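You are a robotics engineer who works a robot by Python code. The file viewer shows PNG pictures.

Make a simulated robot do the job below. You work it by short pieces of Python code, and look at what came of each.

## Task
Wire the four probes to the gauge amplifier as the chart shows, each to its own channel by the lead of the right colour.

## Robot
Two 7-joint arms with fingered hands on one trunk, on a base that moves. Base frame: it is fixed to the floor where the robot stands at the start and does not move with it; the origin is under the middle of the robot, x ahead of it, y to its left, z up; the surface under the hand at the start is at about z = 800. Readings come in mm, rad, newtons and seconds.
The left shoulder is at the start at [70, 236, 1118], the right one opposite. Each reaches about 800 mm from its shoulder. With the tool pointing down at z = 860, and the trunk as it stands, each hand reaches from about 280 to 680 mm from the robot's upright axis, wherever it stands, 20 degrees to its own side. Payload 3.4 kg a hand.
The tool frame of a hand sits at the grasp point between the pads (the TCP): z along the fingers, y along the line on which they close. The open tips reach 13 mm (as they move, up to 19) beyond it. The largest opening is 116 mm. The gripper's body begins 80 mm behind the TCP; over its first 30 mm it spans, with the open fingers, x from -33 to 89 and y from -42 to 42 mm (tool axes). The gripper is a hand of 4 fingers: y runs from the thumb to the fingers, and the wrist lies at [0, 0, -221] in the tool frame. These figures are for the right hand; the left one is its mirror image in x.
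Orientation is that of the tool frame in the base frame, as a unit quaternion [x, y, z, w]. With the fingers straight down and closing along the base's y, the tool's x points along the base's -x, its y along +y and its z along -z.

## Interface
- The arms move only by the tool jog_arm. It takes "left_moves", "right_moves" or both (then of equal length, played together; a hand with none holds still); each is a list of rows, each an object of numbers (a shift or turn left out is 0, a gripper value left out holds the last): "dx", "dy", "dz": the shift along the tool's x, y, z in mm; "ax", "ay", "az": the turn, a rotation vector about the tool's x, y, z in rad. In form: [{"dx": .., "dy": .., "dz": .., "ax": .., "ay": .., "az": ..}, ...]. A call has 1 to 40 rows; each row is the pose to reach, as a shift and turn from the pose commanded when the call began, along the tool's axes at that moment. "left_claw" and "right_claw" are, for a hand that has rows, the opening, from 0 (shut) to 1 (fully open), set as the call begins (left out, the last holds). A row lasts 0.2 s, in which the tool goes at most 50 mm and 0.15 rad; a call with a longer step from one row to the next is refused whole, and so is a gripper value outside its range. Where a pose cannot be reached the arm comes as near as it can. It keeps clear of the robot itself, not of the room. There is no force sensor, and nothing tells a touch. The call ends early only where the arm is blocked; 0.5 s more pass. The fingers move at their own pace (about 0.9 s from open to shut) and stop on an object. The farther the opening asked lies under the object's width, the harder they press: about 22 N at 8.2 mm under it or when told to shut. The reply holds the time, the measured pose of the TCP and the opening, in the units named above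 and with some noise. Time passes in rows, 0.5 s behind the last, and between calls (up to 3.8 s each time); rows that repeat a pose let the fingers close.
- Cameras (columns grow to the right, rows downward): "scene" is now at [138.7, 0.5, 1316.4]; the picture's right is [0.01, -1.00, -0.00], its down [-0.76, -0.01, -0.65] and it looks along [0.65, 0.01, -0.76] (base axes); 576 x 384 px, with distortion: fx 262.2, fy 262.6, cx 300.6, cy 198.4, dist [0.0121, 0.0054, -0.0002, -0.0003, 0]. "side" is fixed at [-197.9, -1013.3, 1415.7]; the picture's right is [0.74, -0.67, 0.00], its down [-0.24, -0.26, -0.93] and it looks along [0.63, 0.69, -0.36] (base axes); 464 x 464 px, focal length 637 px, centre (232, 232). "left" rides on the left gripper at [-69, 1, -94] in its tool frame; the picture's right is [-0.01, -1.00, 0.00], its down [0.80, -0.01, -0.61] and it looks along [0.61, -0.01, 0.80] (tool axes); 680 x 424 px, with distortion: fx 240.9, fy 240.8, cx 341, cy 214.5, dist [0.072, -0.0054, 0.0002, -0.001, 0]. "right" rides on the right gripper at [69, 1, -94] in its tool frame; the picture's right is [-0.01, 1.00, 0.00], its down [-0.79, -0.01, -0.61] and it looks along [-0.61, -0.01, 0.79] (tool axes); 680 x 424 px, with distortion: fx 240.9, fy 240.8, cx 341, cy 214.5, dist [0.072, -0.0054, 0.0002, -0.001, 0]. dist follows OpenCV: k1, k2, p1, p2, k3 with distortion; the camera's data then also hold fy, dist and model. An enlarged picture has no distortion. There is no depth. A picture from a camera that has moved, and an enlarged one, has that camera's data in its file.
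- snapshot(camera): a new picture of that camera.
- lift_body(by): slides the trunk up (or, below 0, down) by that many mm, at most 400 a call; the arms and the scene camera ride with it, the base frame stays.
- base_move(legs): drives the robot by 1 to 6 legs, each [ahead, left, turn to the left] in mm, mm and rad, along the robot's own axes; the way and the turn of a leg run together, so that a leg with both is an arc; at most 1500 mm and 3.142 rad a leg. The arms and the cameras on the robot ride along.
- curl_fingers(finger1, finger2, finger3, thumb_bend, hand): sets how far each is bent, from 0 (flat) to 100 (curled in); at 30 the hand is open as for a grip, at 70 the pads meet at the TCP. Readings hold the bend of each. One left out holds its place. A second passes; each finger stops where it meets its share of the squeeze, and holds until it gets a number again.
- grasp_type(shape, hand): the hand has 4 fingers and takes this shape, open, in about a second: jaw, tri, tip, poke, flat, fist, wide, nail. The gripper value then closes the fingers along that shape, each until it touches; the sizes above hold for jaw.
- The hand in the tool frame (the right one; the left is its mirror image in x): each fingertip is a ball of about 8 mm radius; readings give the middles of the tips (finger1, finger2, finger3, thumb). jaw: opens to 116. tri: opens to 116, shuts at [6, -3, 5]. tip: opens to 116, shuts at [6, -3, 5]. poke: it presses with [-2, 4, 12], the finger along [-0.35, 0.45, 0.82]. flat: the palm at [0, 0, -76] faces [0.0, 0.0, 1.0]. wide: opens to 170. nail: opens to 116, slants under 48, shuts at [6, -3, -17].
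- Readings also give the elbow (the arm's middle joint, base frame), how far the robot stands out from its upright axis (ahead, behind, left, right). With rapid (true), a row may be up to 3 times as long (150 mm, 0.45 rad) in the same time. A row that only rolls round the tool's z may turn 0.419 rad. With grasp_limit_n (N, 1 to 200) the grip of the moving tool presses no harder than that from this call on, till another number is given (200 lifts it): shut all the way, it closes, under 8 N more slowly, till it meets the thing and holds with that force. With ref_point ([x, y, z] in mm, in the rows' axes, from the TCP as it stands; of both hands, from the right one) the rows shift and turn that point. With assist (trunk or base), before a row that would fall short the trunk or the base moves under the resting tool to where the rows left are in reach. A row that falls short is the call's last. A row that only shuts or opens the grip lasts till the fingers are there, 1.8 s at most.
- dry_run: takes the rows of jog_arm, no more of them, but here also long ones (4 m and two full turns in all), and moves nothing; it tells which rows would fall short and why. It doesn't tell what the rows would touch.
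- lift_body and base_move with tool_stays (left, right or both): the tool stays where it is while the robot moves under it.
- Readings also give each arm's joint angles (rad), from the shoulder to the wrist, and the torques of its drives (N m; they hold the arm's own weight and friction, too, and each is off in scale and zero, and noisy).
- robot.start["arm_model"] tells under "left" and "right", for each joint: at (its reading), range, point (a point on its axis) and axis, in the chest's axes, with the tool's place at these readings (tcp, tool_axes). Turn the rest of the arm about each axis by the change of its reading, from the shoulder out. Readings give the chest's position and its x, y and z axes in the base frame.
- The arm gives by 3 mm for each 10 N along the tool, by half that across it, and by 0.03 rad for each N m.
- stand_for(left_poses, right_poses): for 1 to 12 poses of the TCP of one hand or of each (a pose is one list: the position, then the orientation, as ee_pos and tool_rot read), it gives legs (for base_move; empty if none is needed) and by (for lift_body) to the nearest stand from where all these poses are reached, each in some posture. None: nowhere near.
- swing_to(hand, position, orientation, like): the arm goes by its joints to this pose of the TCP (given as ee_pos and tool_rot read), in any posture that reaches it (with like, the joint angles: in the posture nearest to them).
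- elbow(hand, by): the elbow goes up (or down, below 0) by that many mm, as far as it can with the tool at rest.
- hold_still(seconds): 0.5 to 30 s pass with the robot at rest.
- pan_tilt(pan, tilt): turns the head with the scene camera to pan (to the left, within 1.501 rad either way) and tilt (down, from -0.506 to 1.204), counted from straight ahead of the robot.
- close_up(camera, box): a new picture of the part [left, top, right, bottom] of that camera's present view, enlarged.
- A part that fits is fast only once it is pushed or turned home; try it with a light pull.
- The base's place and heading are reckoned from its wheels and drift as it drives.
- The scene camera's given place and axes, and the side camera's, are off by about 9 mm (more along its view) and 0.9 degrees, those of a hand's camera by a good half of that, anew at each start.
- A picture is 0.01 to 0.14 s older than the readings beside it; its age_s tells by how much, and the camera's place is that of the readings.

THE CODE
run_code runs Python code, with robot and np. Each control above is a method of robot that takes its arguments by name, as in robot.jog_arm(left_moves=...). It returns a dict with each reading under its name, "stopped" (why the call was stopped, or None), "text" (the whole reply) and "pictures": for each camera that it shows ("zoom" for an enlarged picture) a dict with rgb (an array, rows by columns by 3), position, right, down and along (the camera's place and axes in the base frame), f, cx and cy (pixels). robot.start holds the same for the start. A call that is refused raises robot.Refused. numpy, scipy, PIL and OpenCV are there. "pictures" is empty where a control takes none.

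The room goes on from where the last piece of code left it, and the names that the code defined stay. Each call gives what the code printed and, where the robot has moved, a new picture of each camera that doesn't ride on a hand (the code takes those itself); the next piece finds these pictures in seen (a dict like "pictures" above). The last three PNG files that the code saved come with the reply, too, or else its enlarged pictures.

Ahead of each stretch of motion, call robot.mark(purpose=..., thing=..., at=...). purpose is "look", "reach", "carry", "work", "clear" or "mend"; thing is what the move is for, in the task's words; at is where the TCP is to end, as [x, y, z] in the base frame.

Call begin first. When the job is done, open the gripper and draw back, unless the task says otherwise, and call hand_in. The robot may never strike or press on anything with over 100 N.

Request:
begin()

```text
The code runs in /workdir/runs/start0.
time_s: 0.0
left_ee_pos: [467.7, 142.4, 1140.9]
left_tool_rot: [0.0, 1.0, 0.0, -0.001]
left_gripper_width: 115.8
left_shape: jaw
left_bend: [30.0, 30.0, 30.0, 30.0]
left_fingertips: [[-18.7, 66.4, 5.2], [18.8, 66.0, 4.9], [19.0, -66.4, 4.7], [-19.5, -66.2, 5.2]]
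left_joint angles: [1.995, 0.548, -1.382, 1.431, -1.239, 2.011, -0.578]
left_joint torques: [11.57, -0.92, 4.0, -0.99, 0.03, 0.09, -0.14]
left_elbow: [293.5, 356.7, 1224.7]
right_ee_pos: [360.7, -198.7, 1137.1]
right_tool_rot: [0.0, 1.0, 0.001, 0.0]
right_gripper_width: 115.9
right_shape: jaw
right_bend: [30.0, 30.0, 30.0, 30.0]
right_fingertips: [[18.2, 65.9, 4.9], [-18.4, 65.7, 5.4], [-19.3, -65.9, 5.2], [18.6, -66.3, 4.5]]
right_joint angles: [-0.061, 2.557, 0.572, 1.923, -0.52, 1.511, 2.234]
right_joint torques: [5.64, 2.13, 3.17, -4.34, 0.0, 0.06, 0.04]
right_elbow: [108.2, -376.7, 1350.2]
trunk travel left (down, up): [-625.0, 315.0]
robot x, y, heading: [-2.9, -3.5, -0.003]
stands out: [563.0, 263.0, 425.0, 449.0]
chest position: [3.5, 0.2, 1119.0]
chest axes: [[1.0, 0.0, -0.0023], [0.0, 1.0, 0.0002], [0.0023, -0.0002, 1.0]]
head pan, tilt: [0.009, 0.866]
at 0 s; pictures: scene, side
```

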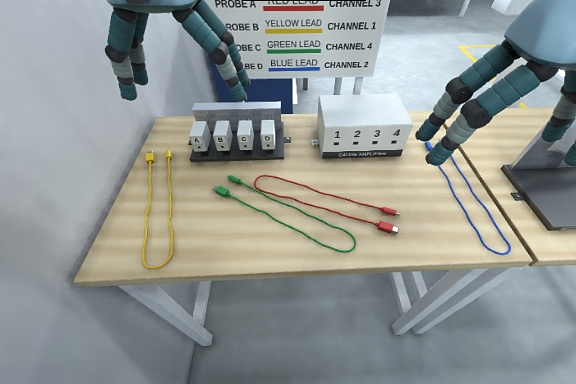

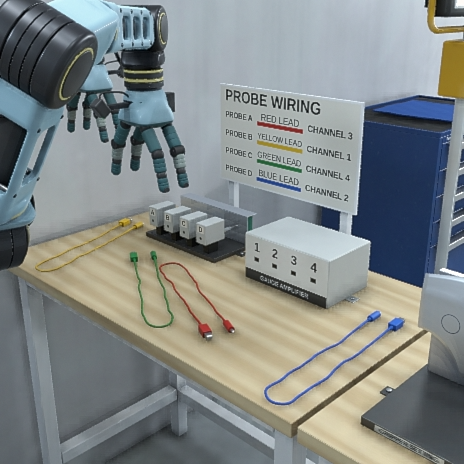

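```python
from PIL import Image
import cv2, json
S=robot.start
print(S.keys())
for c,p in S['pictures'].items(): print(c,{k:v for k,v in p.items() if k!='rgb'})
print(S['arm_model'])
def save(p,name):
    Image.fromarray(p['rgb']).save(name)
z1=robot.close_up(camera='scene',box=[180,95,300,175])['pictures']['zoom']; save(z1,'z1.png')
z2=robot.close_up(camera='scene',box=[305,90,425,170])['pictures']['zoom']; save(z2,'z2.png')
z3=robot.close_up(camera='side',box=[135,185,255,275])['pictures']['zoom']; save(z3,'z3.png')
print({k:v for k,v in z1.items() if k!='rgb'}, z1['rgb'].shape)
```

```text
dict_keys(['stopped', 'text', 'time_s', 'left_ee_pos', 'left_tool_rot', 'left_gripper_width', 'left_shape', 'left_bend', 'left_fingertips', 'left_joint angles', 'left_joint torques', 'left_elbow', 'right_ee_pos', 'right_tool_rot', 'right_gripper_width', 'right_shape', 'right_bend', 'right_fingertips', 'right_joint angles', 'right_joint torques', 'right_elbow', 'trunk travel left (down, up)', 'robot x, y, heading', 'stands out', 'chest position', 'chest axes', 'head pan, tilt', 'pictures', 'arm_model'])
scene {'position': array([1.3870e+02, 5.0000e-01, 1.3164e+03]), 'right': array([ 8.7e-03, -1.0e+00, -2.0e-04]), 'down': array([-0.7632, -0.0065, -0.6461]), 'along': array([ 0.6461,  0.0058, -0.7632]), 'f': 262.2, 'cx': 300.6, 'cy': 198.4, 'fy': 262.6, 'dist': array([ 0.0121,  0.0054, -0.0002, -0.0003,  0.    ]), 'model': 'radial', 'age_s': 0.026}
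right {'position': array([ 291.5, -197. , 1233.6]), 'right': array([0.0093, 1.    , 0.0029]), 'down': array([ 0.7946, -0.0092,  0.607 ]), 'along': array([ 0.607 , -0.0033, -0.7946]), 'f': 240.9, 'cx': 341.0, 'cy': 214.5, 'fy': 240.8, 'dist': array([ 0.072 , -0.0054,  0.0002, -0.001 ,  0.    ]), 'model': 'radial', 'age_s': 0.033}
left {'position': array([ 536.7,  144.5, 1234. ]), 'right': array([ 8.9e-03, -1.0e+00, -7.0e-04]), 'down': array([-0.7934, -0.0075,  0.6086]), 'along': array([-0.6086, -0.0048, -0.7935]), 'f': 240.9, 'cx': 341.0, 'cy': 214.5, 'fy': 240.8, 'dist': array([ 0.072 , -0.0054,  0.0002, -0.001 ,  0.    ]), 'model': 'radial', 'age_s': 0.039}
side {'position': array([ -197.9, -1013.3,  1415.7]), 'right': array([ 0.7392, -0.6735,  0.    ]), 'down': array([-0.2401, -0.2635, -0.9343]), 'along': array([ 0.6293,  0.6906, -0.3565]), 'f': 637.4, 'cx': 232.0, 'cy': 232.0, 'age_s': 0.083}
{'left': {'at': [1.99491, 0.54821, -1.38248, 1.43117, -1.23971, 2.01044, -0.57718], 'range': [[-1.15192, 2.96706], [-0.40143, 2.56563], [-2.56563, 2.56563], [0.03491, 2.51327], [-2.86234, 2.86234], [-2.00713, 2.00713], [-3.00197, 3.00197]], 'point': [[67.4, 169.4, 0.2], [67.4, 236.3, 0.2], [131.1, 279.0, 29.2], [291.0, 354.8, 107.7], [359.4, 299.3, 157.7], [461.2, 143.0, 246.0], [461.4, 143.0, 191.0]], 'axis': [[0.0, -1.0, 0.0002], [-0.4136, 0.0001, 0.9105], [-0.777, -0.5212, -0.3529], [0.4951, -0.1599, -0.854], [-0.493, 0.7576, -0.4277], [0.8375, 0.5464, 0.0026], [-0.0035, 0.0005, 1.0]], 'slides': [False, False, False, False, False, False, False], 'tcp': [461.9, 142.9, 24.6], 'tool_axes': [[-1.0, -0.001, -0.0035], [-0.0009, 1.0, -0.0005], [0.0035, -0.0005, -1.0]]}, 'right': {'at': [-0.06196, 2.55778, 0.57212, 1.92405, -0.52011, 1.5118, 2.23367], 'range': [[-1.15192, 2.96706], [-0.40143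, 2.56563], [-2.56563, 2.56563], [0.03491, 2.51327], [-2.86234, 2.86234], [-2.00713, 2.00713], [-3.00197, 3.00197]], 'point': [[67.4, -169.0, 0.3], [67.4, -235.9, 0.3], [71.5, -281.1, 68.6], [105.5, -373.7, 235.2], [191.8, -324.4, 254.7], [354.2, -197.6, 243.2], [354.4, -197.5, 188.2]], 'axis': [[0.0, -1.0, 0.0002], [-0.9982, 0.0, 0.0595], [0.0496, -0.5511, 0.8329], [-0.5128, 0.7016, 0.4948], [0.787, 0.6145, -0.0556], [-0.6155, 0.7882, -0.0017], [0.0036, 0.0007, -1.0]], 'slides': [False, False, False, False, False, False, False], 'tcp': [355.0, -197.4, 21.8], 'tool_axes': [[-1.0, -0.0001, -0.0036], [-0.0001, 1.0, 0.0007], [0.0036, 0.0007, -1.0]]}}
{'position': array([1.3870e+02, 5.0000e-01, 1.3164e+03]), 'right': array([ 8.7e-03, -1.0e+00, -2.0e-04]), 'down': array([-0.7632, -0.0065, -0.6461]), 'along': array([ 0.6461,  0.0058, -0.7632]), 'f': 1262.0, 'cx': 578.6, 'cy': 495.8, 'age_s': 0.026} (384, 576, 3)
at 0 s; pictures: z1.png, z2.png, z3.png
```

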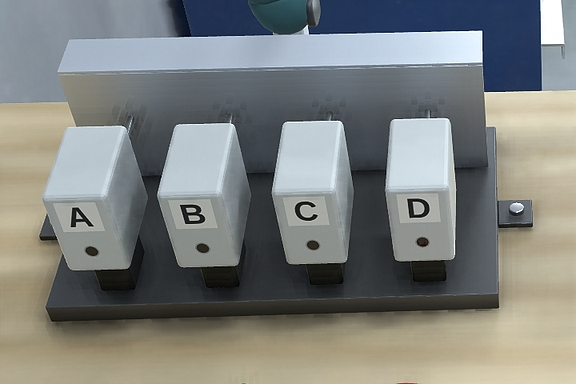

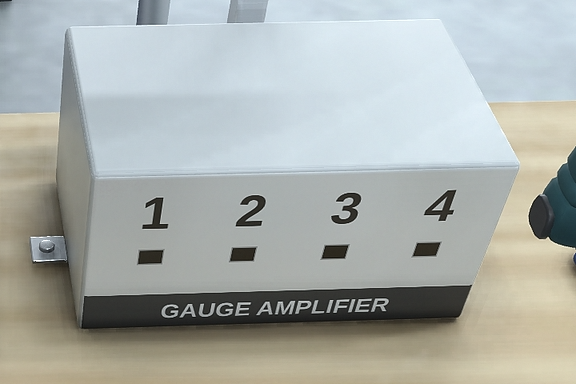

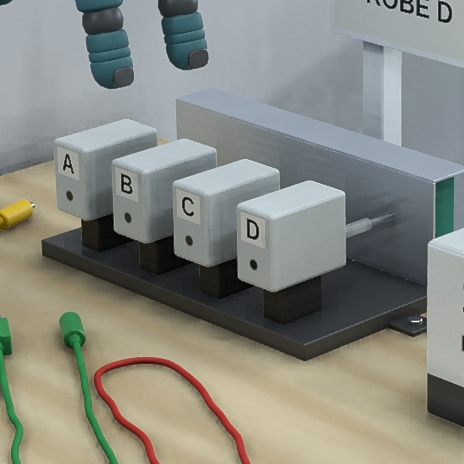

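```python
def zoom(cam,box,name=None):
    z=robot.close_up(camera=cam,box=box)['pictures']['zoom']
    if name: save(z,name)
    return z
zr=zoom('scene',[350,190,425,240],'z1.png')
zg=zoom('scene',[195,160,270,210],'z2.png')
zy=zoom('scene',[125,135,200,185],'z3.png')
```

```text
at 0 s; pictures: z1.png, z2.png, z3.png
```

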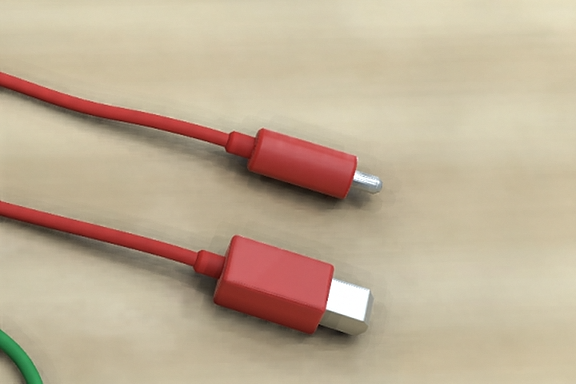

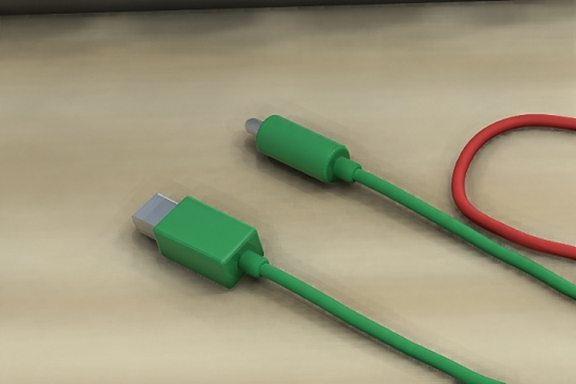

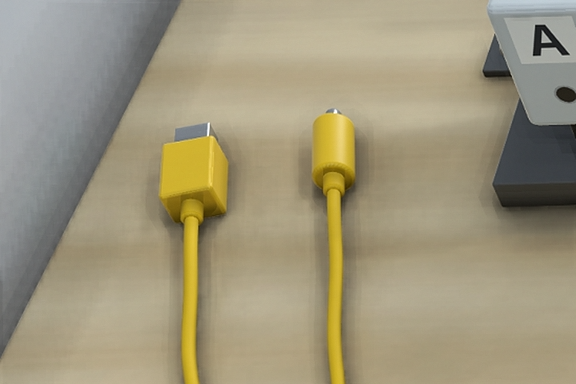

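```python
sr=zoom('side',[180,295,255,370],'z1.png')
sb=zoom('side',[345,285,420,360],'z2.png')
sa=zoom('side',[235,210,375,350],'z3.png')
```

```text
at 0 s; pictures: z1.png, z2.png, z3.png
```

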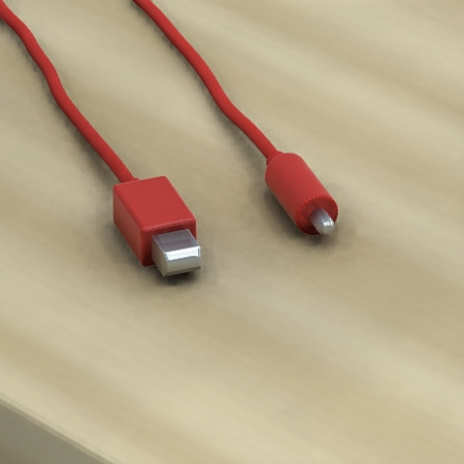

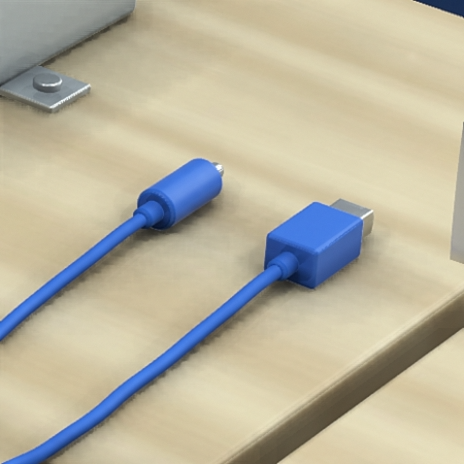

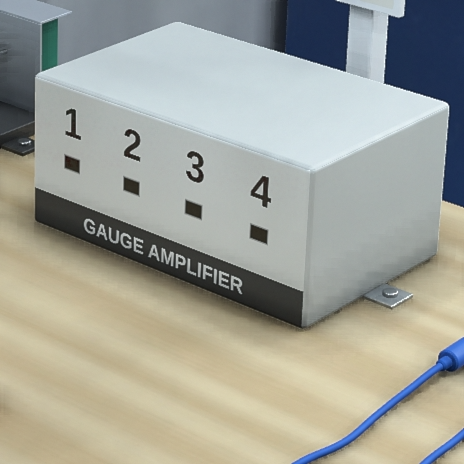

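```python
L0=robot.snapshot(camera='left')['pictures']['left']; save(L0,'z1.png')
R0=robot.snapshot(camera='right')['pictures']['right']; save(R0,'z2.png')
sc=zoom('side',[210,75,370,235],'z3.png')
```

```text
at 0 s; pictures: z1.png, z2.png, z3.png
```

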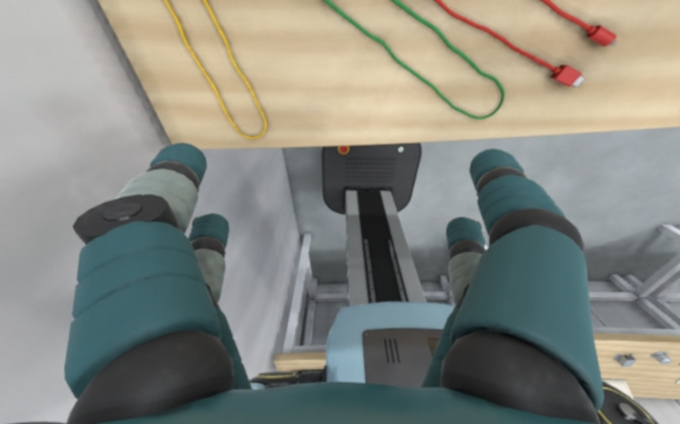

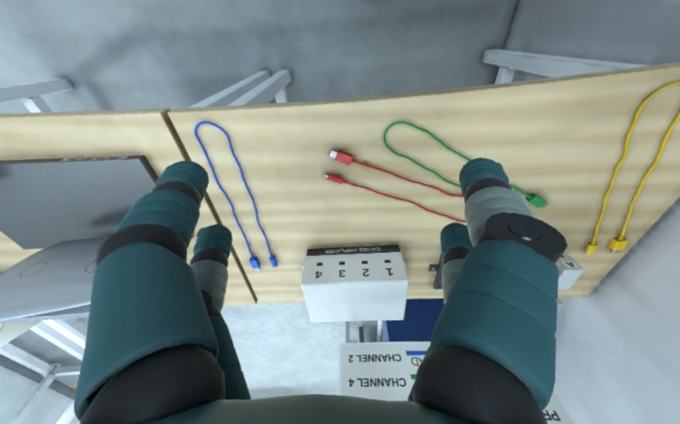

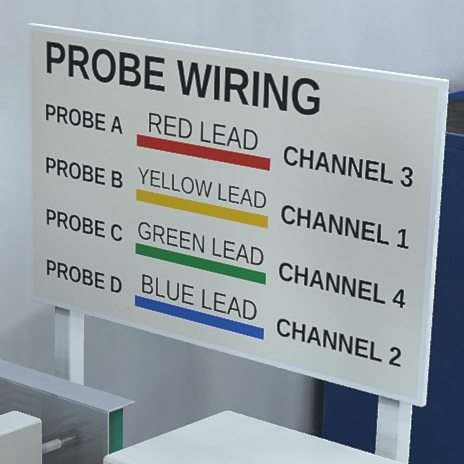

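```python
from scipy.spatial.transform import Rotation as Rot
from scipy.optimize import least_squares
np.set_printoptions(precision=2,suppress=True,linewidth=160)
def camR(p):
    M=np.array([p['right'],p['down'],p['along']],float).T
    U,_,Vt=np.linalg.svd(M); return U@Vt
def norm_xy(p,u,v):
    if 'dist' in p and p['dist'] is not None:
        K=np.array([[p['f'],0,p['cx']],[0,p.get('fy',p['f']),p['cy']],[0,0,1]])
        x=cv2.undistortPointsIter(np.array([[[u,v]]],float),K,np.array(p['dist'],float),None,None,(3,50,1e-9))[0,0]
        return x
    return np.array([(u-p['cx'])/p['f'],(v-p['cy'])/p.get('fy',p['f'])])
def ray(p,u,v):
    x=norm_xy(p,u,v); d=camR(p)@np.array([x[0],x[1],1.]); return np.array(p['position'],float),d/np.linalg.norm(d)
def onz(p,u,v,z):
    o,d=ray(p,u,v); return o+d*(z-o[2])/d[2]
def tri(obs):
    A=np.zeros((3,3));b=np.zeros(3);rs=[]
    for p,u,v in obs:
        o,d=ray(p,u,v);M=np.eye(3)-np.outer(d,d);A+=M;b+=M@o;rs.append((o,M))
    X=np.linalg.solve(A,b)
    return X,[round(float(np.linalg.norm(M@(X-o))),1) for o,M in rs]
for i,(a,b) in enumerate([((91,251),(69,196)),((203,248),(128,217)),((313,245),(189,240)),((423,242),(253,265))]):
    print('probe',i,tri([(z1,*a),(z3,*b)]))
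for i,(a,b,c) in enumerate([((150,257),(71,164),(387.5,261)),((243,254),(131,185),(365,262)),((335,252),(193,210),(342,263)),((426,249),(259,233),(319.5,264))]):
    print('ch',i+1,tri([(z2,*a),(sa,*b)]),tri([(z2,*a),(R0,*c)]),tri([(z2,*a),(sa,*b),(R0,*c)]))
print('red round tip',tri([(zr,381,186),(sr,327,228)]))
print('red rect tip',tri([(zr,371,310),(sr,183,264)]))
for n,p,uv in [('rr',zr,(303,163)),('rq',zr,(275,283)),('gr',zg,(302,148)),('gq',zg,(208,240)),('yr',zy,(334,150)),('yq',zy,(194,178)),('br',sb,(180,193)),('bq',sb,(314,244))]:
    print(n,onz(p,*uv,807))
sc0=S['pictures']['scene']
for uv in [(74,282),(533,262),(155,117),(440,112)]: print(onz(sc0,*uv,800))
```

```text
probe 0 (array([708.84, 286.04, 851.4 ]), [4.1, 4.1])
probe 1 (array([709.69, 221.24, 853.62]), [3.8, 3.8])
probe 2 (array([710.97, 158.1 , 855.02]), [3.9, 3.9])
probe 3 (array([712.22,  95.13, 856.14]), [4.3, 4.3])
ch 1 (array([717.83, -91.85, 859.33]), [4.3, 4.3]) (array([715.19, -92.72, 861.89]), [4.0, 4.0]) (array([716.44, -92.44, 858.81]), [5.6, 3.1, 2.5])
ch 2 (array([ 720.01, -145.11,  860.52]), [4.0, 4.0]) (array([ 712.7 , -144.55,  866.5 ]), [3.8, 3.8]) (array([ 718.7 , -144.99,  859.82]), [5.3, 2.7, 2.7])
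ch 3 (array([ 722.05, -197.99,  860.27]), [4.3, 4.3]) (array([ 714.7 , -196.71,  866.93]), [3.6, 3.6]) (array([ 721.01, -197.88,  859.65]), [5.5, 3.2, 2.3])
ch 4 (array([ 724.62, -250.38,  861.26]), [3.9, 3.9]) (array([ 714.79, -247.57,  869.21]), [3.7, 3.7]) (array([ 723.48, -250.14,  860.42]), [5.3, 2.6, 2.7])
red round tip (array([ 516.87, -232.77,  811.16]), [1.5, 1.5])
red rect tip (array([ 470.92, -219.12,  810.81]), [1.6, 1.6])
rr [ 530.79 -212.77  807.  ]
rq [ 484.85 -194.68  807.  ]
gr [636.16 184.36 807.  ]
gq [592.43 208.74 807.  ]
yr [735.94 395.01 807.  ]
yq [719.32 442.77 807.  ]
br [ 769.03 -371.93  807.  ]
bq [ 772.52 -420.21  807.  ]
[351.97 457.95 800.  ]
[ 403.72 -489.43  800.  ]
[940.96 512.74 800.  ]
[ 981.17 -486.99  800.  ]
at 0 s; pictures: none, as the robot has not moved
```

```python
AM=S['arm_model']
def fk(hand,q,pts=False):
    m=AM[hand]; R=np.eye(3); t=np.zeros(3); P=[]
    for i in range(7):
        a=np.array(m['axis'][i]);a=a/np.linalg.norm(a);p=np.array(m['point'][i])
        P.append(R@p+t)
        Ri=Rot.from_rotvec(a*(q[i]-m['at'][i])).as_matrix()
        t=R@(p-Ri@p)+t; R=R@Ri
    T=R@np.array(m['tcp'])+t; RT=R@np.array(m['tool_axes']).T
    return (T,RT,P) if pts else (T,RT)
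def toolR(hand,yaw,tilt):
    # yaw: heading of plug axis, tilt: fingers lean toward that heading; camera on the trailing side
    f=np.array([np.cos(yaw),np.sin(yaw),0]); z=f*np.sin(tilt)+np.array([0,0,-1.])*np.cos(tilt)
    x=-(f*np.cos(tilt)+np.array([0,0,1.])*np.sin(tilt))
    if hand=='left': x=-x
    return np.array([x,np.cross(z,x),z]).T
def ik(hand,pos,R,chest,q0=None,n=1,seed=0):
    m=AM[hand]; rg=np.array(m['range']); rs=np.random.RandomState(seed); out=[]
    for k in range(n):
        qs=np.array(m['at'] if q0 is None else q0,float) if k==0 else rs.uniform(rg[:,0],rg[:,1])
        qs=np.clip(qs,rg[:,0]+.031,rg[:,1]-.031)
        def f(q):
            T,RT=fk(hand,q)
            return np.r_[T+chest-pos,200*Rot.from_matrix(R.T@RT).as_rotvec(),0.3*(q-qs)]
        r=least_squares(f,qs,bounds=(rg[:,0]+.03,rg[:,1]-.03),max_nfev=60)
        out.append((np.linalg.norm(r.fun[:6]),r.x))
    out.sort(key=lambda a:a[0]); return out
for h in ['left','right']:
    T,RT,P=fk(h,AM[h]['at'],True); print(h,[np.linalg.norm(P[i+1]-P[i]).round(1) for i in range(6)],np.linalg.norm(P[3]-P[1]),np.linalg.norm(P[5]-P[3]))
D=np.deg2rad
poses={'yr':([736,395,808],3),'yq':([719,443,808],3),'gr':([636,184,808],55),'gq':([592,209,808],55),'rr':([531,-213,808],-108),'rq':([485,-195,808],-108),'br':([769,-372,808],0),'bq':([772,-420,808],0),
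'A':([695,286,855],2),'B':([695,221,855],2),'C':([695,158,855],2),'D':([695,95,855],2),'1':([703,-92,858],2),'2':([703,-145,858],2),'3':([703,-198,858],2),'4':([703,-250,858],2)}
import time;t0=time.time()
ch=np.array(S['chest position'])
for k,(p,y) in poses.items():
    s=''
    for h in ['left','right']:
        o=ik(h,np.array(p,float),toolR(h,D(y),D(30)),ch,n=3)
        s+=f' {h} {o[0][0]:.1f} {o[0][1]}'
    print(k,s)
print(time.time()-t0)
r=robot.snapshot(camera='scene'); print(r.keys()); print(r['text'])
```

```text
left [np.float64(66.9), np.float64(82.0), np.float64(193.6), np.float64(101.3), np.float64(206.4), np.float64(55.0)] 274.9462856632182 304.8838631348009
right [np.float64(66.9), np.float64(82.0), np.float64(193.6), np.float64(101.3), np.float64(206.4), np.float64(55.0)] 274.98810883381844 304.83913790719197
yr  left 5.8 [ 1.34  0.37 -1.43  0.2  -1.59  0.83  1.42] right 227.6 [ 1.24 -0.37 -1.57  0.63  0.75 -0.59 -0.4 ]
yq  left 4.8 [ 1.33  0.45 -1.47  0.2  -1.48  0.84  1.3 ] right 253.3 [ 1.23 -0.37 -1.57  0.69 -2.43  0.57  2.8 ]
gr  left 0.0 [ 1.57  0.2  -2.04  0.99 -1.84  1.3  -2.83] right 26.2 [ 1.31 -0.37 -1.57  0.37 -1.63  0.79  1.32]
gq  left 0.0 [ 1.65  0.38 -2.08  1.34 -1.89  1.32 -2.67] right 13.8 [ 1.3  -0.37 -1.57  0.51 -1.75  0.83  1.49]
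rr  left 26.5 [ 1.32 -0.37 -1.57  0.42 -1.27  1.08  0.36] right 0.0 [ 1.7   0.19 -2.28  1.08 -1.34  1.52 -2.04]
rq  left 0.0 [ 1.31 -0.29 -1.57  0.62 -1.32  1.14  0.47] right 0.0 [ 1.7   0.3  -2.16  1.35 -1.45  1.57 -1.84]
br  left 232.3 [ 1.26 -0.37 -1.57  0.57  0.76 -0.57 -0.4 ] right 27.2 [ 1.27  0.3  -0.8   0.2  -2.2   0.82  1.39]
bq  left 266.4 [ 1.25 -0.37 -1.57  0.61  0.74 -0.54 -0.36] right 39.1 [ 1.27  0.37 -0.82  0.2  -2.12  0.79  1.3 ]
A  left 0.0 [ 1.68  0.63 -2.03  1.11 -1.62  0.81  2.19] right 129.1 [ 1.35 -0.37 -1.57  0.62 -2.26  0.79  2.69]
B  left 0.0 [ 1.02  0.4  -0.79  1.13 -2.51  1.31  2.05] right 89.9 [ 1.37 -0.37 -1.57  0.55 -2.21  0.87  2.61]
C  left 0.0 [ 1.06  0.28 -0.85  1.08 -2.57  1.33  2.15] right 55.6 [ 1.39 -0.37 -1.57  0.46 -2.14  0.93  2.51]
D  left 0.0 [ 1.12  0.13 -0.92  0.96 -2.59  1.32  2.24] right 25.7 [ 1.41 -0.37 -1.57  0.34 -2.06  0.98  2.38]
1  left 32.4 [ 1.41 -0.37 -1.57  0.34 -2.08  0.98  2.45] right 0.0 [ 1.15  0.12 -0.92  0.9  -2.55  1.28  2.14]
2  left 57.1 [ 1.4  -0.37 -1.57  0.44 -2.15  0.94  2.56] right 0.0 [ 1.1   0.25 -0.87  1.01 -2.52  1.29  2.08]
3  left 84.9 [ 1.38 -0.37 -1.57  0.52 -2.2   0.89  2.64] right 0.0 [ 1.07  0.36 -0.82  1.06 -2.47  1.28  1.99]
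4  left 114.7 [ 1.37 -0.37 -1.57  0.58 -2.25  0.84  2.71] right 0.0 [ 1.05  0.46 -0.79  1.07 -2.41  1.26  1.9 ]
18.28701877593994
dict_keys(['stopped', 'text', 'taken', 'pictures'])
taken
at 0 s; pictures: none, as the robot has not moved
```

```python
class Arm:
    def __init__(s,hand):
        m=AM[hand]; s.a=np.array(m['axis'],float); s.a/=np.linalg.norm(s.a,axis=1)[:,None]; s.p=np.array(m['point'],float); s.at=np.array(m['at']); s.rg=np.array(m['range']); s.tcp=np.array(m['tcp']); s.R0=camR({'right':m['tool_axes'][0],'down':m['tool_axes'][1],'along':m['tool_axes'][2]})
        s.K=[np.array([[0,-a[2],a[1]],[a[2],0,-a[0]],[-a[1],a[0],0]]) for a in s.a]; s.K2=[k@k for k in s.K]
    def fk(s,q):
        R=np.eye(3);t=np.zeros(3);P=np.zeros((7,3));A=np.zeros((7,3));I=np.eye(3)
        for i in range(7):
            P[i]=R@s.p[i]+t;A[i]=R@s.a[i];d=q[i]-s.at[i]
            Ri=I+np.sin(d)*s.K[i]+(1-np.cos(d))*s.K2[i]
            t=R@(s.p[i]-Ri@s.p[i])+t;R=R@Ri
        return R@s.tcp+t,R@s.R0,P,A
    def ik(s,pos,R,q0,it=60,mid=0.0):
        q=np.array(q0,float);lo=s.rg[:,0]+.02;hi=s.rg[:,1]-.02
        for k in range(it):
            T,RT,P,A=s.fk(q)
            e=np.r_[pos-T,200*cv2.Rodrigues(R@RT.T)[0].ravel()]
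            J=np.vstack([np.cross(A,T-P).T,200*A.T])
            if np.linalg.norm(e)<0.05 and (mid==0 or k>25): break
            free=np.ones(7,bool)
            for _ in range(3):
                Jf=J*free; Ji=Jf.T@np.linalg.inv(Jf@Jf.T+25*np.eye(6))
                dq=Ji@e
                if mid:
                    c=(lo+hi)/2;h=(hi-lo)/2; g=-mid*((q-c)/h)**5*free; dq+=g-Ji@(Jf@g)
                bad=((q+dq<lo)&(q<=lo+1e-6))|((q+dq>hi)&(q>=hi-1e-6))
                if not (bad&free).any(): break
                free&=~bad
            m=np.abs(dq).max()
            if m>.3: dq*=.3/m
            q=np.clip(q+dq,lo,hi)
        return np.linalg.norm(e),q
ARM={h:Arm(h) for h in ['left','right']}
nom={'left':[1.06,0.28,-0.85,1.08,-2.4,1.33,2.15],'right':[1.07,0.36,-0.82,1.06,-2.4,1.28,1.99]}
def best(h,p,R,ch,n=4):
    rs=np.random.RandomState(0);o=[]
    starts=[nom[h],[1.65,.38,-2.08,1.34,-1.89,1.32,-2.0],[1.3,-.2,-1.57,.8,-1.3,1.1,.5],AM[h]['at']]
    for q0 in starts[:n]:
        e,q=ARM[h].ik(np.array(p,float)-ch,R,q0,mid=.3)
        mg=np.minimum(q-ARM[h].rg[:,0],ARM[h].rg[:,1]-q).min()
        o.append((round(e,0),-mg,q))
    o.sort(key=lambda a:a[:2]);return o[0]
jobs=[('left','yr'),('left','yq'),('left','gr'),('left','rr'),('left','A'),('left','B'),('left','C'),('left','1'),('right','gq'),('right','rq'),('right','br'),('right','bq'),('right','D'),('right','2'),('right','3'),('right','4')]
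t0=time.time()
for bx,bz in [(80,-60),(120,0),(120,-60),(160,0),(160,-60),(200,0)]:
    chh=ch+[bx,0,bz]
    print(bx,bz,' '.join(f"{k}:{(o:=best(h,poses[k][0],toolR(h,D(poses[k][1]),D(30)),chh))[0]:.0f}/{-o[1]:.2f}" for h,k in jobs))
print(time.time()-t0)
```

```text
80 -60 yr:0/1.03 yq:0/1.05 gr:0/0.41 rr:0/0.20 A:0/0.69 B:0/0.58 C:0/0.46 1:0/0.18 gq:0/0.24 rq:0/0.31 br:0/1.01 bq:0/0.85 D:0/0.24 2:0/0.53 3:0/0.63 4:0/0.70
120 0 yr:0/0.91 yq:0/1.00 gr:0/0.52 rr:0/0.26 A:0/0.61 B:0/0.52 C:0/0.40 1:0/0.14 gq:0/0.27 rq:0/0.36 br:0/0.97 bq:0/1.07 D:0/0.18 2:0/0.46 3:0/0.57 4:0/0.62
120 -60 yr:0/0.93 yq:0/1.04 gr:0/0.50 rr:0/0.29 A:0/0.64 B:0/0.52 C:0/0.39 1:0/0.15 gq:0/0.29 rq:0/0.32 br:0/1.01 bq:0/1.05 D:0/0.19 2:0/0.45 3:0/0.56 4:0/0.64
160 0 yr:0/0.82 yq:0/0.91 gr:0/0.49 rr:0/0.32 A:0/0.53 B:0/0.47 C:0/0.35 1:0/0.06 gq:0/0.31 rq:0/0.36 br:0/0.88 bq:0/1.01 D:0/0.10 2:0/0.41 3:0/0.51 4:0/0.55
160 -60 yr:0/0.83 yq:0/0.85 gr:0/0.47 rr:0/0.33 A:0/0.49 B:0/0.46 C:0/0.32 1:0/0.05 gq:0/0.32 rq:0/0.33 br:0/0.92 bq:0/1.04 D:0/0.09 2:0/0.38 3:0/0.49 4:0/0.52
200 0 yr:0/0.71 yq:0/0.74 gr:0/0.47 rr:0/0.35 A:0/0.36 B:0/0.35 C:0/0.29 1:0/0.02 gq:0/0.32 rq:0/0.30 br:0/0.82 bq:0/0.94 D:0/0.03 2:0/0.34 3:0/0.38 4:0/0.38
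12.535451889038086
at 0 s; pictures: none, as the robot has not moved
```

```python
def proj(p,X):
    X=np.atleast_2d(np.array(X,float)); c=(X-np.array(p['position']))@camR(p); x=c[:,0]/c[:,2];y=c[:,1]/c[:,2]
    if p.get('dist') is not None:
        k1,k2,p1,p2,k3=p['dist'];r2=x*x+y*y;g=1+k1*r2+k2*r2**2+k3*r2**3
        x,y=x*g+2*p1*x*y+p2*(r2+2*x*x),y*g+p1*(r2+2*y*y)+2*p2*x*y
    o=np.c_[p['f']*x+p['cx'],p.get('fy',p['f'])*y+p['cy']]
    return o if len(o)>1 else o[0]
SZ={'scene':(576,384),'side':(464,464),'left':(680,424),'right':(680,424)}
def zat(cam,uv,k=6,name=None):
    W,H=SZ[cam];w=W/k;h=H/k
    l=float(np.clip(uv[0]-w/2,0,W-w));t=float(np.clip(uv[1]-h/2,0,H-h))
    z=zoom(cam,[round(l),round(t),round(l+w),round(t+h)],name); z['cam']=cam; return z
def sheet(ps,name,cols=2,scale=1):
    ims=[p['rgb'] if isinstance(p,dict) else p for p in ps]
    h=max(i.shape[0] for i in ims);w=max(i.shape[1] for i in ims);rows=(len(ims)+cols-1)//cols
    o=np.zeros((rows*h,cols*w,3),np.uint8)
    for n,i in enumerate(ims): o[n//cols*h:n//cols*h+i.shape[0],n%cols*w:n%cols*w+i.shape[1]]=i
    if scale!=1:o=cv2.resize(o,None,fx=scale,fy=scale,interpolation=cv2.INTER_CUBIC)
    Image.fromarray(o).save(name)
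s1p=zat('scene',(235,140));s1a=zat('scene',(362,140))
d1p=zat('side',(177,228));d1a=zat('side',(286,268))
r1a=zat('right',(354,268))
sheet([s1p,s1a],'z1.png');sheet([d1p,d1a],'z2.png');save(r1a,'z3.png')
```

```text
at 0 s; pictures: z1.png, z2.png, z3.png
```

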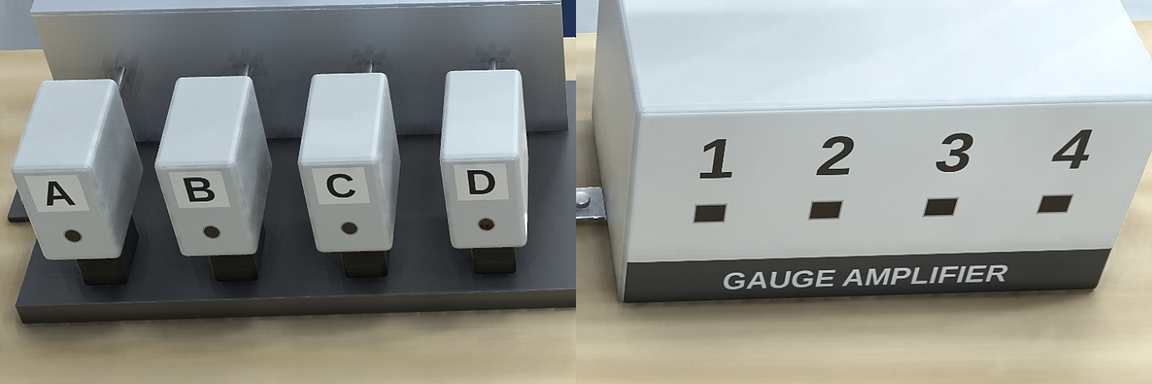

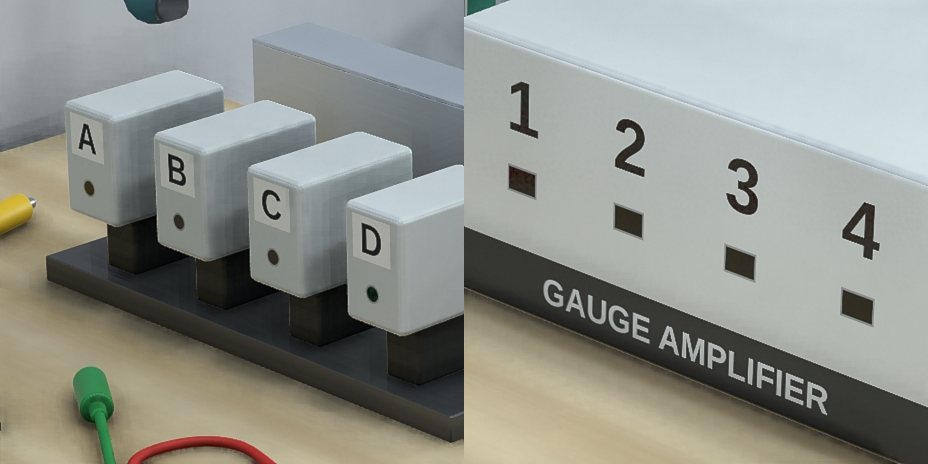

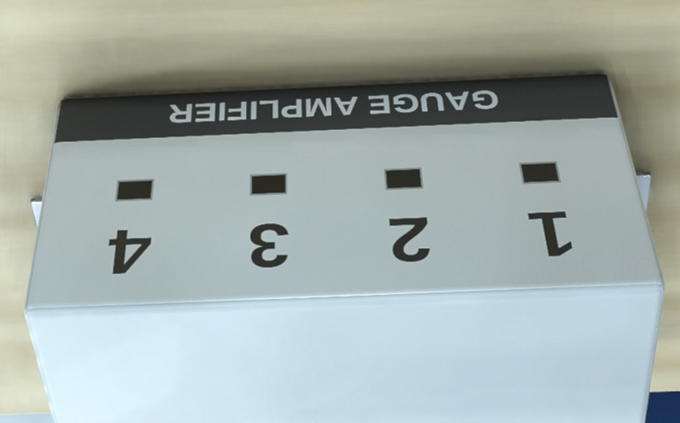

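```python
from scipy import ndimage as ndi
def blob(p,u,v,r=25):
    g=p['rgb'].astype(float).mean(2);H,W=g.shape
    u=int(round(u));v=int(round(v));l=max(0,u-r);t=max(0,v-r);w=g[t:v+r+1,l:u+r+1]
    ws=ndi.gaussian_filter(w,1.0)
    lo=np.percentile(ws,1);hi=np.percentile(ws,75);m=w<(lo+0.35*(hi-lo))
    lab,n=ndi.label(ndi.binary_fill_holes(m));bestk=None
    for k in range(1,n+1):
        yy,xx=np.nonzero(lab==k)
        if len(xx)<12: continue
        d=np.hypot(xx.mean()+l-u,yy.mean()+t-v)
        if bestk is None or d<bestk[0]: bestk=(d,k)
    if bestk is None: return None
    mk=lab==bestk[1]; edge=mk[0].any() or mk[-1].any() or mk[:,0].any() or mk[:,-1].any()
    yy,xx=np.nonzero(mk)
    return np.array([xx.mean()+l,yy.mean()+t]),int(mk.sum()),edge
OBS=[]
def meta(p): return {k:v for k,v in p.items() if k!='rgb'}
def addobs(p,cam,name,uv,stand=2,sig=0.5,grp=None):
    OBS.append(dict(p=meta(p),cam=cam,name=name,uv=np.array(uv,float),stand=stand,sig=sig,grp=grp))
for p,cam,names,uvs in [(s1p,'scene','ABCD',[(72,236),(211,231),(349,228),(486,224)]),(s1a,'scene','1234',[(134,213),(249,210),(364,207),(478,204)]),(d1p,'side','ABCD',[(89,187),(179,221),(273,257),(372,295)]),(d1a,'side','1234',[(58,180),(164,221),(275,263),(393,306)]),(r1a,'right','1234',[(539,173),(404,179),(268,184),(134,190)])]:
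    for n,uv in zip(names,uvs):
        b=blob(p,*uv,r=14 if n in 'ABCD' else 26);print(cam,n,b);addobs(p,cam,n,b[0],stand=1,grp=cam+'0')
robot.mark(purpose='reach',thing='the leads on the bench',at=[578,142,1081])
r=robot.base_move(legs=[[110,0,0]]);print(r['stopped'])
r=robot.lift_body(by=-60);print(r['text'])
```

```text
scene A (array([ 72.45, 235.45]), 143, np.False_)
scene B (array([211.25, 231.63]), 142, np.False_)
scene C (array([349.04, 227.8 ]), 137, np.False_)
scene D (array([485.96, 223.91]), 135, np.False_)
scene 1 (array([133.54, 213.02]), 481, np.False_)
scene 2 (array([248.95, 209.61]), 469, np.False_)
scene 3 (array([364.06, 206.54]), 462, np.False_)
scene 4 (array([478.42, 203.46]), 461, np.False_)
side A (array([ 88.79, 187.85]), 99, np.False_)
side B (array([178.47, 221.44]), 109, np.False_)
side C (array([272.69, 256.8 ]), 117, np.False_)
side D (array([371.97, 293.88]), 122, np.False_)
side 1 (array([ 57.53, 181.05]), 578, np.False_)
side 2 (array([164.01, 220.8 ]), 620, np.False_)
side 3 (array([275.44, 262.67]), 671, np.False_)
side 4 (array([392.82, 306.64]), 729, np.False_)
right 1 (array([539.31, 172.17]), 615, np.False_)
right 2 (array([403.14, 178.19]), 595, np.False_)
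right 3 (array([267.99, 184.02]), 584, np.False_)
right 4 (array([134.32, 189.66]), 582, np.False_)
None
time_s: 3.2
left_ee_pos: [577.7, 142.0, 1080.7]
left_tool_rot: [0.001, 1.0, 0.0, -0.002]
left_gripper_width: 115.8
left_shape: jaw
left_bend: [30.0, 30.0, 30.0, 30.0]
left_fingertips: [[-18.7, 66.4, 5.2], [18.8, 66.0, 4.9], [19.0, -66.4, 4.7], [-19.5, -66.2, 5.2]]
left_joint angles: [1.995, 0.546, -1.382, 1.428, -1.239, 2.011, -0.578]
left_joint torques: [12.24, -1.66, 4.34, -1.08, 0.0, 0.07, -0.13]
left_elbow: [404.1, 353.9, 1166.0]
right_ee_pos: [470.8, -198.9, 1080.1]
right_tool_rot: [0.0, 1.0, 0.001, 0.0]
right_gripper_width: 115.9
right_shape: jaw
right_bend: [30.0, 30.0, 30.0, 30.0]
right_fingertips: [[18.2, 65.9, 4.9], [-18.4, 65.7, 5.4], [-19.3, -65.9, 5.2], [18.6, -66.3, 4.5]]
right_joint angles: [-0.063, 2.555, 0.571, 1.923, -0.522, 1.513, 2.232]
right_joint torques: [5.23, 2.54, 3.44, -4.27, -0.07, 0.0, 0.06]
right_elbow: [219.4, -376.2, 1291.3]
trunk travel left (down, up): [-565.0, 375.0]
robot x, y, heading: [111.6, 3.4, -0.007]
stands out: [563.0, 263.0, 424.0, 450.0]
chest position: [112.6, -0.3, 1058.4]
chest axes: [[1.0, -0.0005, -0.0025], [0.0005, 1.0, 0.0003], [0.0025, -0.0003, 1.0]]
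head pan, tilt: [0.009, 0.866]
at 3 s; pictures: scene, side
```

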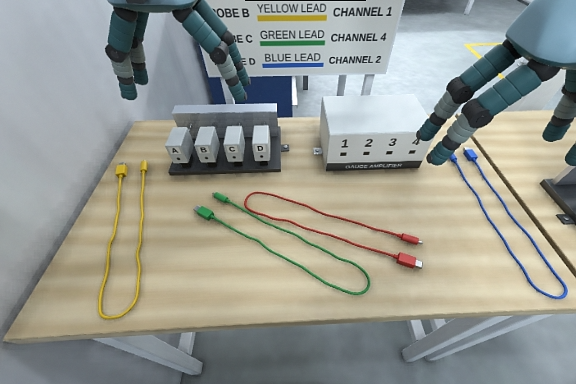

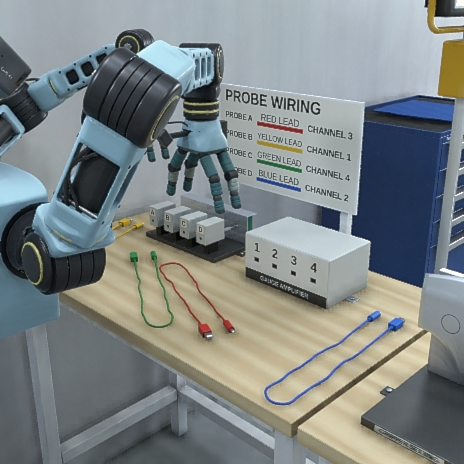

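```python
ST=r
for cam in ['scene','right','left']:
    for i in range(4):
        p=robot.snapshot(camera=cam)['pictures'][cam]; print(cam,p['position'],np.round(p['along']*1000,1),np.round(p['right']*1000,1))
s2p=zat('scene',(222,150));s2a=zat('scene',(380,150))
Rn=robot.snapshot(camera='right')['pictures']['right']; Ln=robot.snapshot(camera='left')['pictures']['left']
sheet([s2p,s2a],'z1.png');sheet([Rn,Ln],'z2.png')
g2=zat('scene',(222,205));r2=zat('scene',(405,250));y2=zat('scene',(132,170));b2=zat('scene',(465,160))
sheet([g2,r2,y2,b2],'z3.png')
```

```text
scene [ 249.1    0.2 1256.8] [ 645.9    5.6 -763.4] [    8.2 -1000.     -0.3]
scene [ 249.1    0.2 1256.8] [ 645.9    5.6 -763.4] [    8.2 -1000.     -0.3]
scene [ 249.1    0.2 1256.8] [ 645.9    5.6 -763.4] [    8.2 -1000.     -0.3]
scene [ 249.1    0.2 1256.8] [ 645.9    5.6 -763.4] [    8.2 -1000.     -0.3]
right [ 402.  -197.9 1174.1] [ 604.8   -4.8 -796.4] [   9.5 1000.     1.1]
right [ 402.  -197.9 1174.1] [ 604.8   -4.8 -796.4] [   9.5 1000.     1.1]
right [ 402.  -197.9 1174.1] [ 604.8   -4.8 -796.4] [   9.5 1000.     1.1]
right [ 402.  -197.9 1174.1] [ 604.8   -4.8 -796.4] [   9.5 1000.     1.1]
left [ 647.9  143.4 1175.3] [-608.9   -6.8 -793.2] [   11.5 -1000.     -0.3]
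left [ 647.9  143.4 1175.3] [-608.9   -6.8 -793.2] [   11.5 -1000.     -0.3]
left [ 647.9  143.4 1175.3] [-608.9   -6.8 -793.2] [   11.5 -1000.     -0.3]
left [ 647.9  143.4 1175.3] [-608.9   -6.8 -793.2] [   11.5 -1000.     -0.3]
at 3 s; pictures: z1.png, z2.png, z3.png
```

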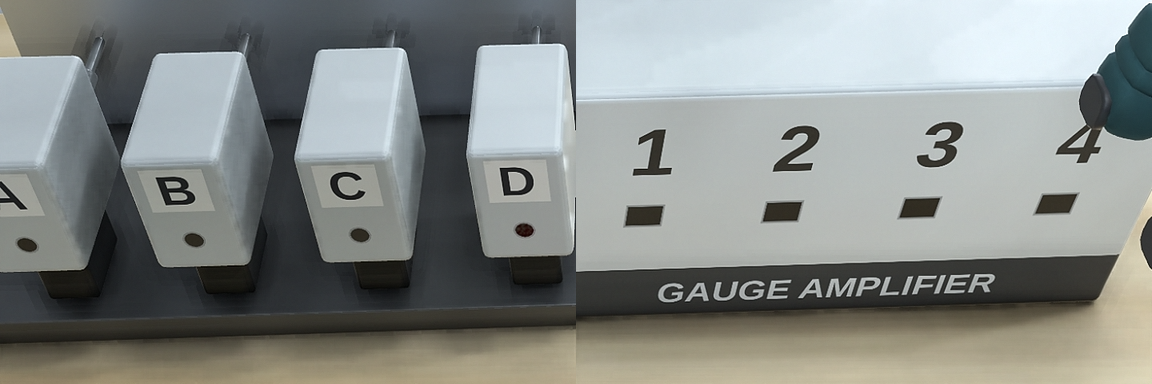

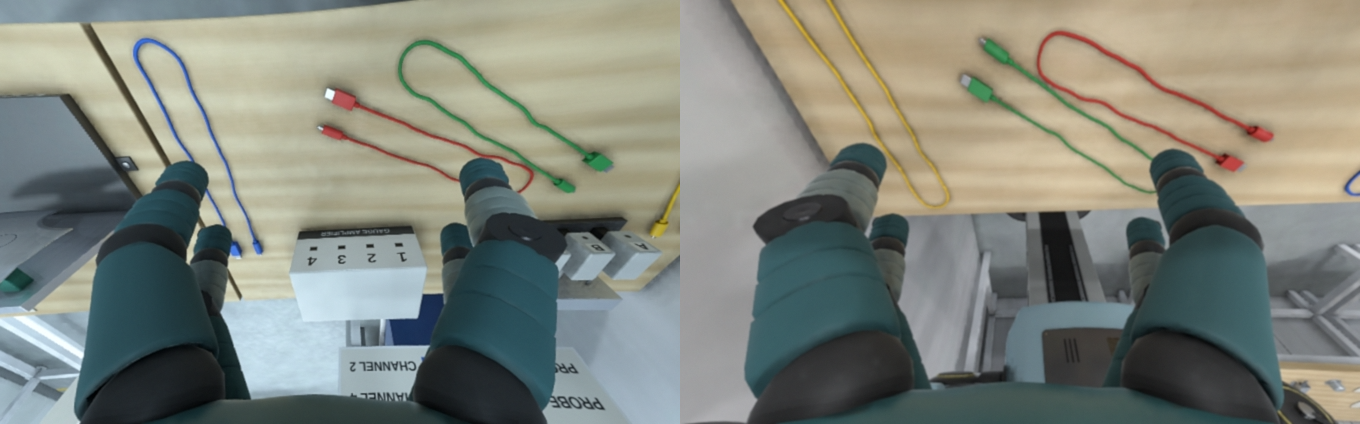

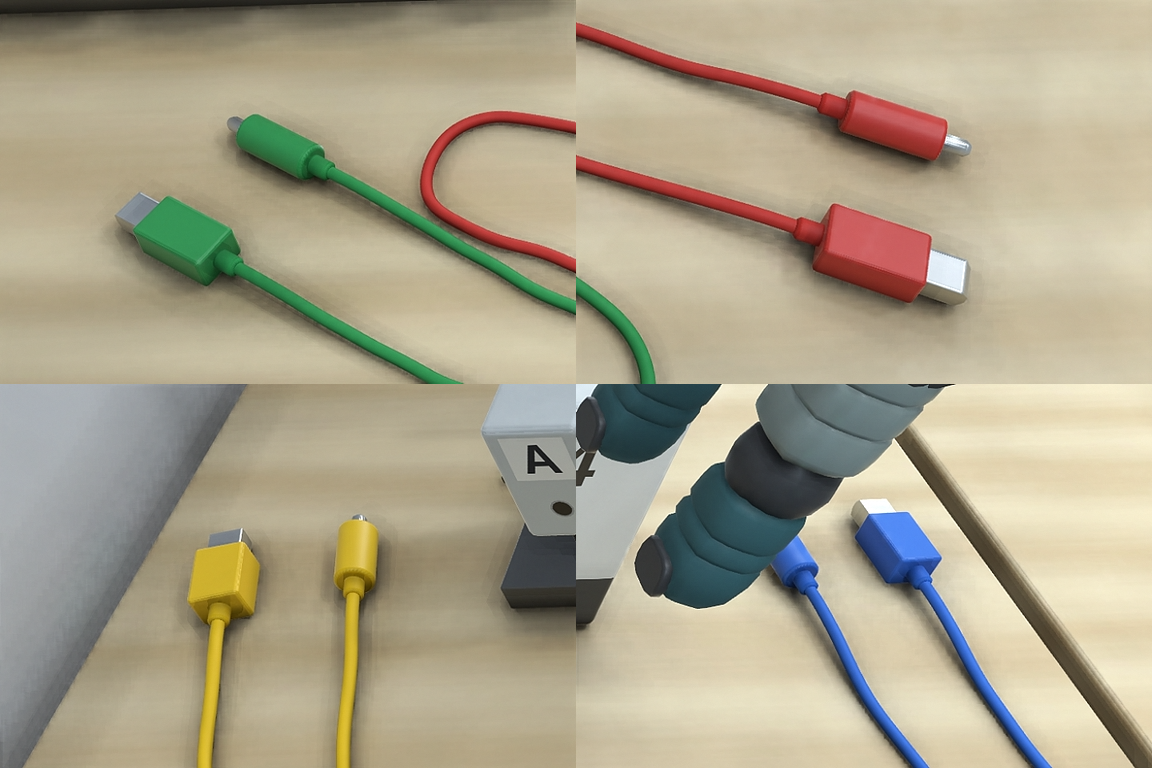

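```python
from scipy.spatial import ConvexHull
for p,names,uvs in [(s2p,'ABCD',[(27,244),(194,240),(360,235),(524,230)]),(s2a,'1234',[(68,215),(207,211),(344,208),(480,204)])]:
    for n,uv in zip(names,uvs):
        b=blob(p,*uv,r=17 if n in 'ABCD' else 30);print(n,b);addobs(p,'scene',n,b[0],grp='scene1')
r2a=zat('right',(356,255)); r2p=zat('right',(600,240))
sheet([r2a,r2p],'z1.png')
def fib(n):
    i=np.arange(n)+.5;ph=np.arccos(1-2*i/n);th=np.pi*(1+5**.5)*i
    return np.c_[np.cos(th)*np.sin(ph),np.sin(th)*np.sin(ph),np.cos(ph)]
# model points = A@dims+B ; dims = [Lq,Wq,Hq,Lr,Dr]
def mk_models(rq=1.0,rr=1.0):
    A=[];B=[]
    for d in fib(240):
        s=np.sign(d);a=np.zeros((3,5));a[0,0]=s[0]/2;a[1,1]=s[1]/2;a[2,2]=s[2]/2;A.append(a);B.append(rq*(d-s))
    Mq=(np.array(A),np.array(B));A=[];B=[]
    for s in(-1,1):
        for th in np.linspace(0,2*np.pi,48,endpoint=False):
            for ph in (0,.5,1.05,1.57):
                a=np.zeros((3,5));a[0,3]=s/2;a[1,4]=np.cos(th)/2;a[2,4]=np.sin(th)/2;A.append(a)
                B.append(rr*np.array([s*(np.sin(ph)-1),np.cos(th)*(np.cos(ph)-1),np.sin(th)*(np.cos(ph)-1)]))
    return {'q':Mq,'r':(np.array(A),np.array(B))}
MOD=mk_models()
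def colour(rgb,c):
    f=rgb.astype(float);R,G,B=f[...,0],f[...,1],f[...,2];s=R+G+B+30
    if c=='r': x=(R-np.maximum(G,B))/s; lo,hi=.06,.22
    if c=='g': x=(G-np.maximum(R,B*1.15))/s; lo,hi=0.0,.12
    if c=='b': x=(B-np.maximum(R,G))/s; lo,hi=.04,.18
    if c=='y': x=(np.minimum(R,G)-B)/s; lo,hi=.13,.27
    return np.clip((x-lo)/(hi-lo),0,1)
def cdelta(p,d):
    q=dict(p);R=camR(p);q['position']=np.array(p['position'],float)+R@d[:3];R=R@cv2.Rodrigues(np.array(d[3:6],float))[0]
    q['right'],q['down'],q['along']=R.T;return q
def plugR(yaw,pitch=0,roll=0): return Rot.from_euler('ZYX',[yaw,pitch,roll]).as_matrix()
def edges(p,rgb,key,pos,R,dims,rng=10,step=5,skipf=None):
    A,B=MOD[key[1]];X=A@dims+B;uv=proj(p,X@R.T+pos);h=ConvexHull(uv).vertices
    cm=ndi.gaussian_filter(colour(rgb,key[0]),0.7);cen=uv[h].mean(0);out=[];acc=0
    for i,j in zip(h,np.roll(h,-1)):
        e=uv[j]-uv[i];L=np.linalg.norm(e);n=np.array([e[1],-e[0]])/L
        if n@(uv[i]-cen)<0:n=-n
        while acc<L:
            t=acc/L;acc+=step;c=uv[i]+t*e;s=np.arange(-rng-3,rng+3.01,.5);q=c+s[:,None]*n
            if q.min()<1 or q[:,0].max()>cm.shape[1]-2 or q[:,1].max()>cm.shape[0]-2: continue
            v=ndi.map_coordinates(cm,q[:,::-1].T,order=1)
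            k=np.nonzero((v[:-1]>=.5)&(v[1:]<.5))[0];k=[a for a in k if a>=5 and a<len(s)-6 and v[a-5]>.75 and v[a+6]<.3]
            if not k: continue
            k=min(k,key=lambda a:abs(s[a]));s0=s[k]+.5*(v[k]-.5)/(v[k]-v[k+1]);m=c+s0*n
            if skipf is not None and skipf(rgb,m,n): continue
            out.append((A[i]*(1-t)+A[j]*t,B[i]*(1-t)+B[j]*t,n,m))
        acc-=L
    if not out: return None
    return [np.array(a) for a in zip(*out)]
def outline(img,p,key,pos,R,dims,col=(255,0,255)):
    A,B=MOD[key[1]];uv=proj(p,(A@dims+B)@R.T+pos);h=ConvexHull(uv).vertices
    cv2.polylines(img,[np.round(uv[h]*8).astype(np.int32)],True,col,1,cv2.LINE_AA,3)
PV=[]
def addview(p,cam,keys,stand,grp): PV.append(dict(p=meta(p),rgb=p['rgb'],cam=cam,keys=keys,stand=stand,grp=grp))
addview(g2,'scene',['gr','gq'],2,'scene1');addview(r2,'scene',['rr','rq'],2,'scene1');addview(y2,'scene',['yr','yq'],2,'scene1');addview(b2,'scene',['bq'],2,'scene1')
addview(zg,'scene',['gr','gq'],1,'scene0');addview(zr,'scene',['rr','rq'],1,'scene0');addview(zy,'scene',['yr','yq'],1,'scene0')
addview(sr,'side',['rr','rq'],2,'side0');addview(sb,'side',['br','bq'],2,'side0')
addview(zat('side',(143,258)),'side',['gr','gq'],2,'side0');addview(zat('side',(130,225)),'side',['yr'],2,'side0')
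addview(zat('right',(337,115)),'right',['rr','rq'],2,'right1');addview(zat('right',(583,172)),'right',['gr','gq'],2,'right1');addview(zat('right',(250,245)),'right',['br'],2,'right1')
addview(zat('left',(305,70)),'left',['gr','gq'],2,'left1');addview(zat('left',(565,147)),'left',['rr','rq'],2,'left1')
dims=np.array([30,20,16,28,14.])
ims=[]
for v in PV:
    im=v['rgb'].copy()
    for k in v['keys']: outline(im,v['p'],k,np.array(poses[k][0],float),plugR(D(poses[k][1])),dims)
    ims.append(im)
sheet(ims,'z2.png',cols=4,scale=.6)
```

```text
A (array([ 26.68, 244.53]), 197, np.False_)
B (array([193.75, 239.61]), 197, np.False_)
C (array([359.54, 234.81]), 191, np.False_)
D (array([523.93, 229.84]), 184, np.False_)
1 (array([ 67.77, 215.37]), 645, np.False_)
2 (array([205.98, 211.23]), 645, np.False_)
3 (array([343.22, 207.41]), 636, np.False_)
4 (array([479.59, 203.45]), 636, np.False_)
at 3 s; pictures: z1.png, z2.png
```

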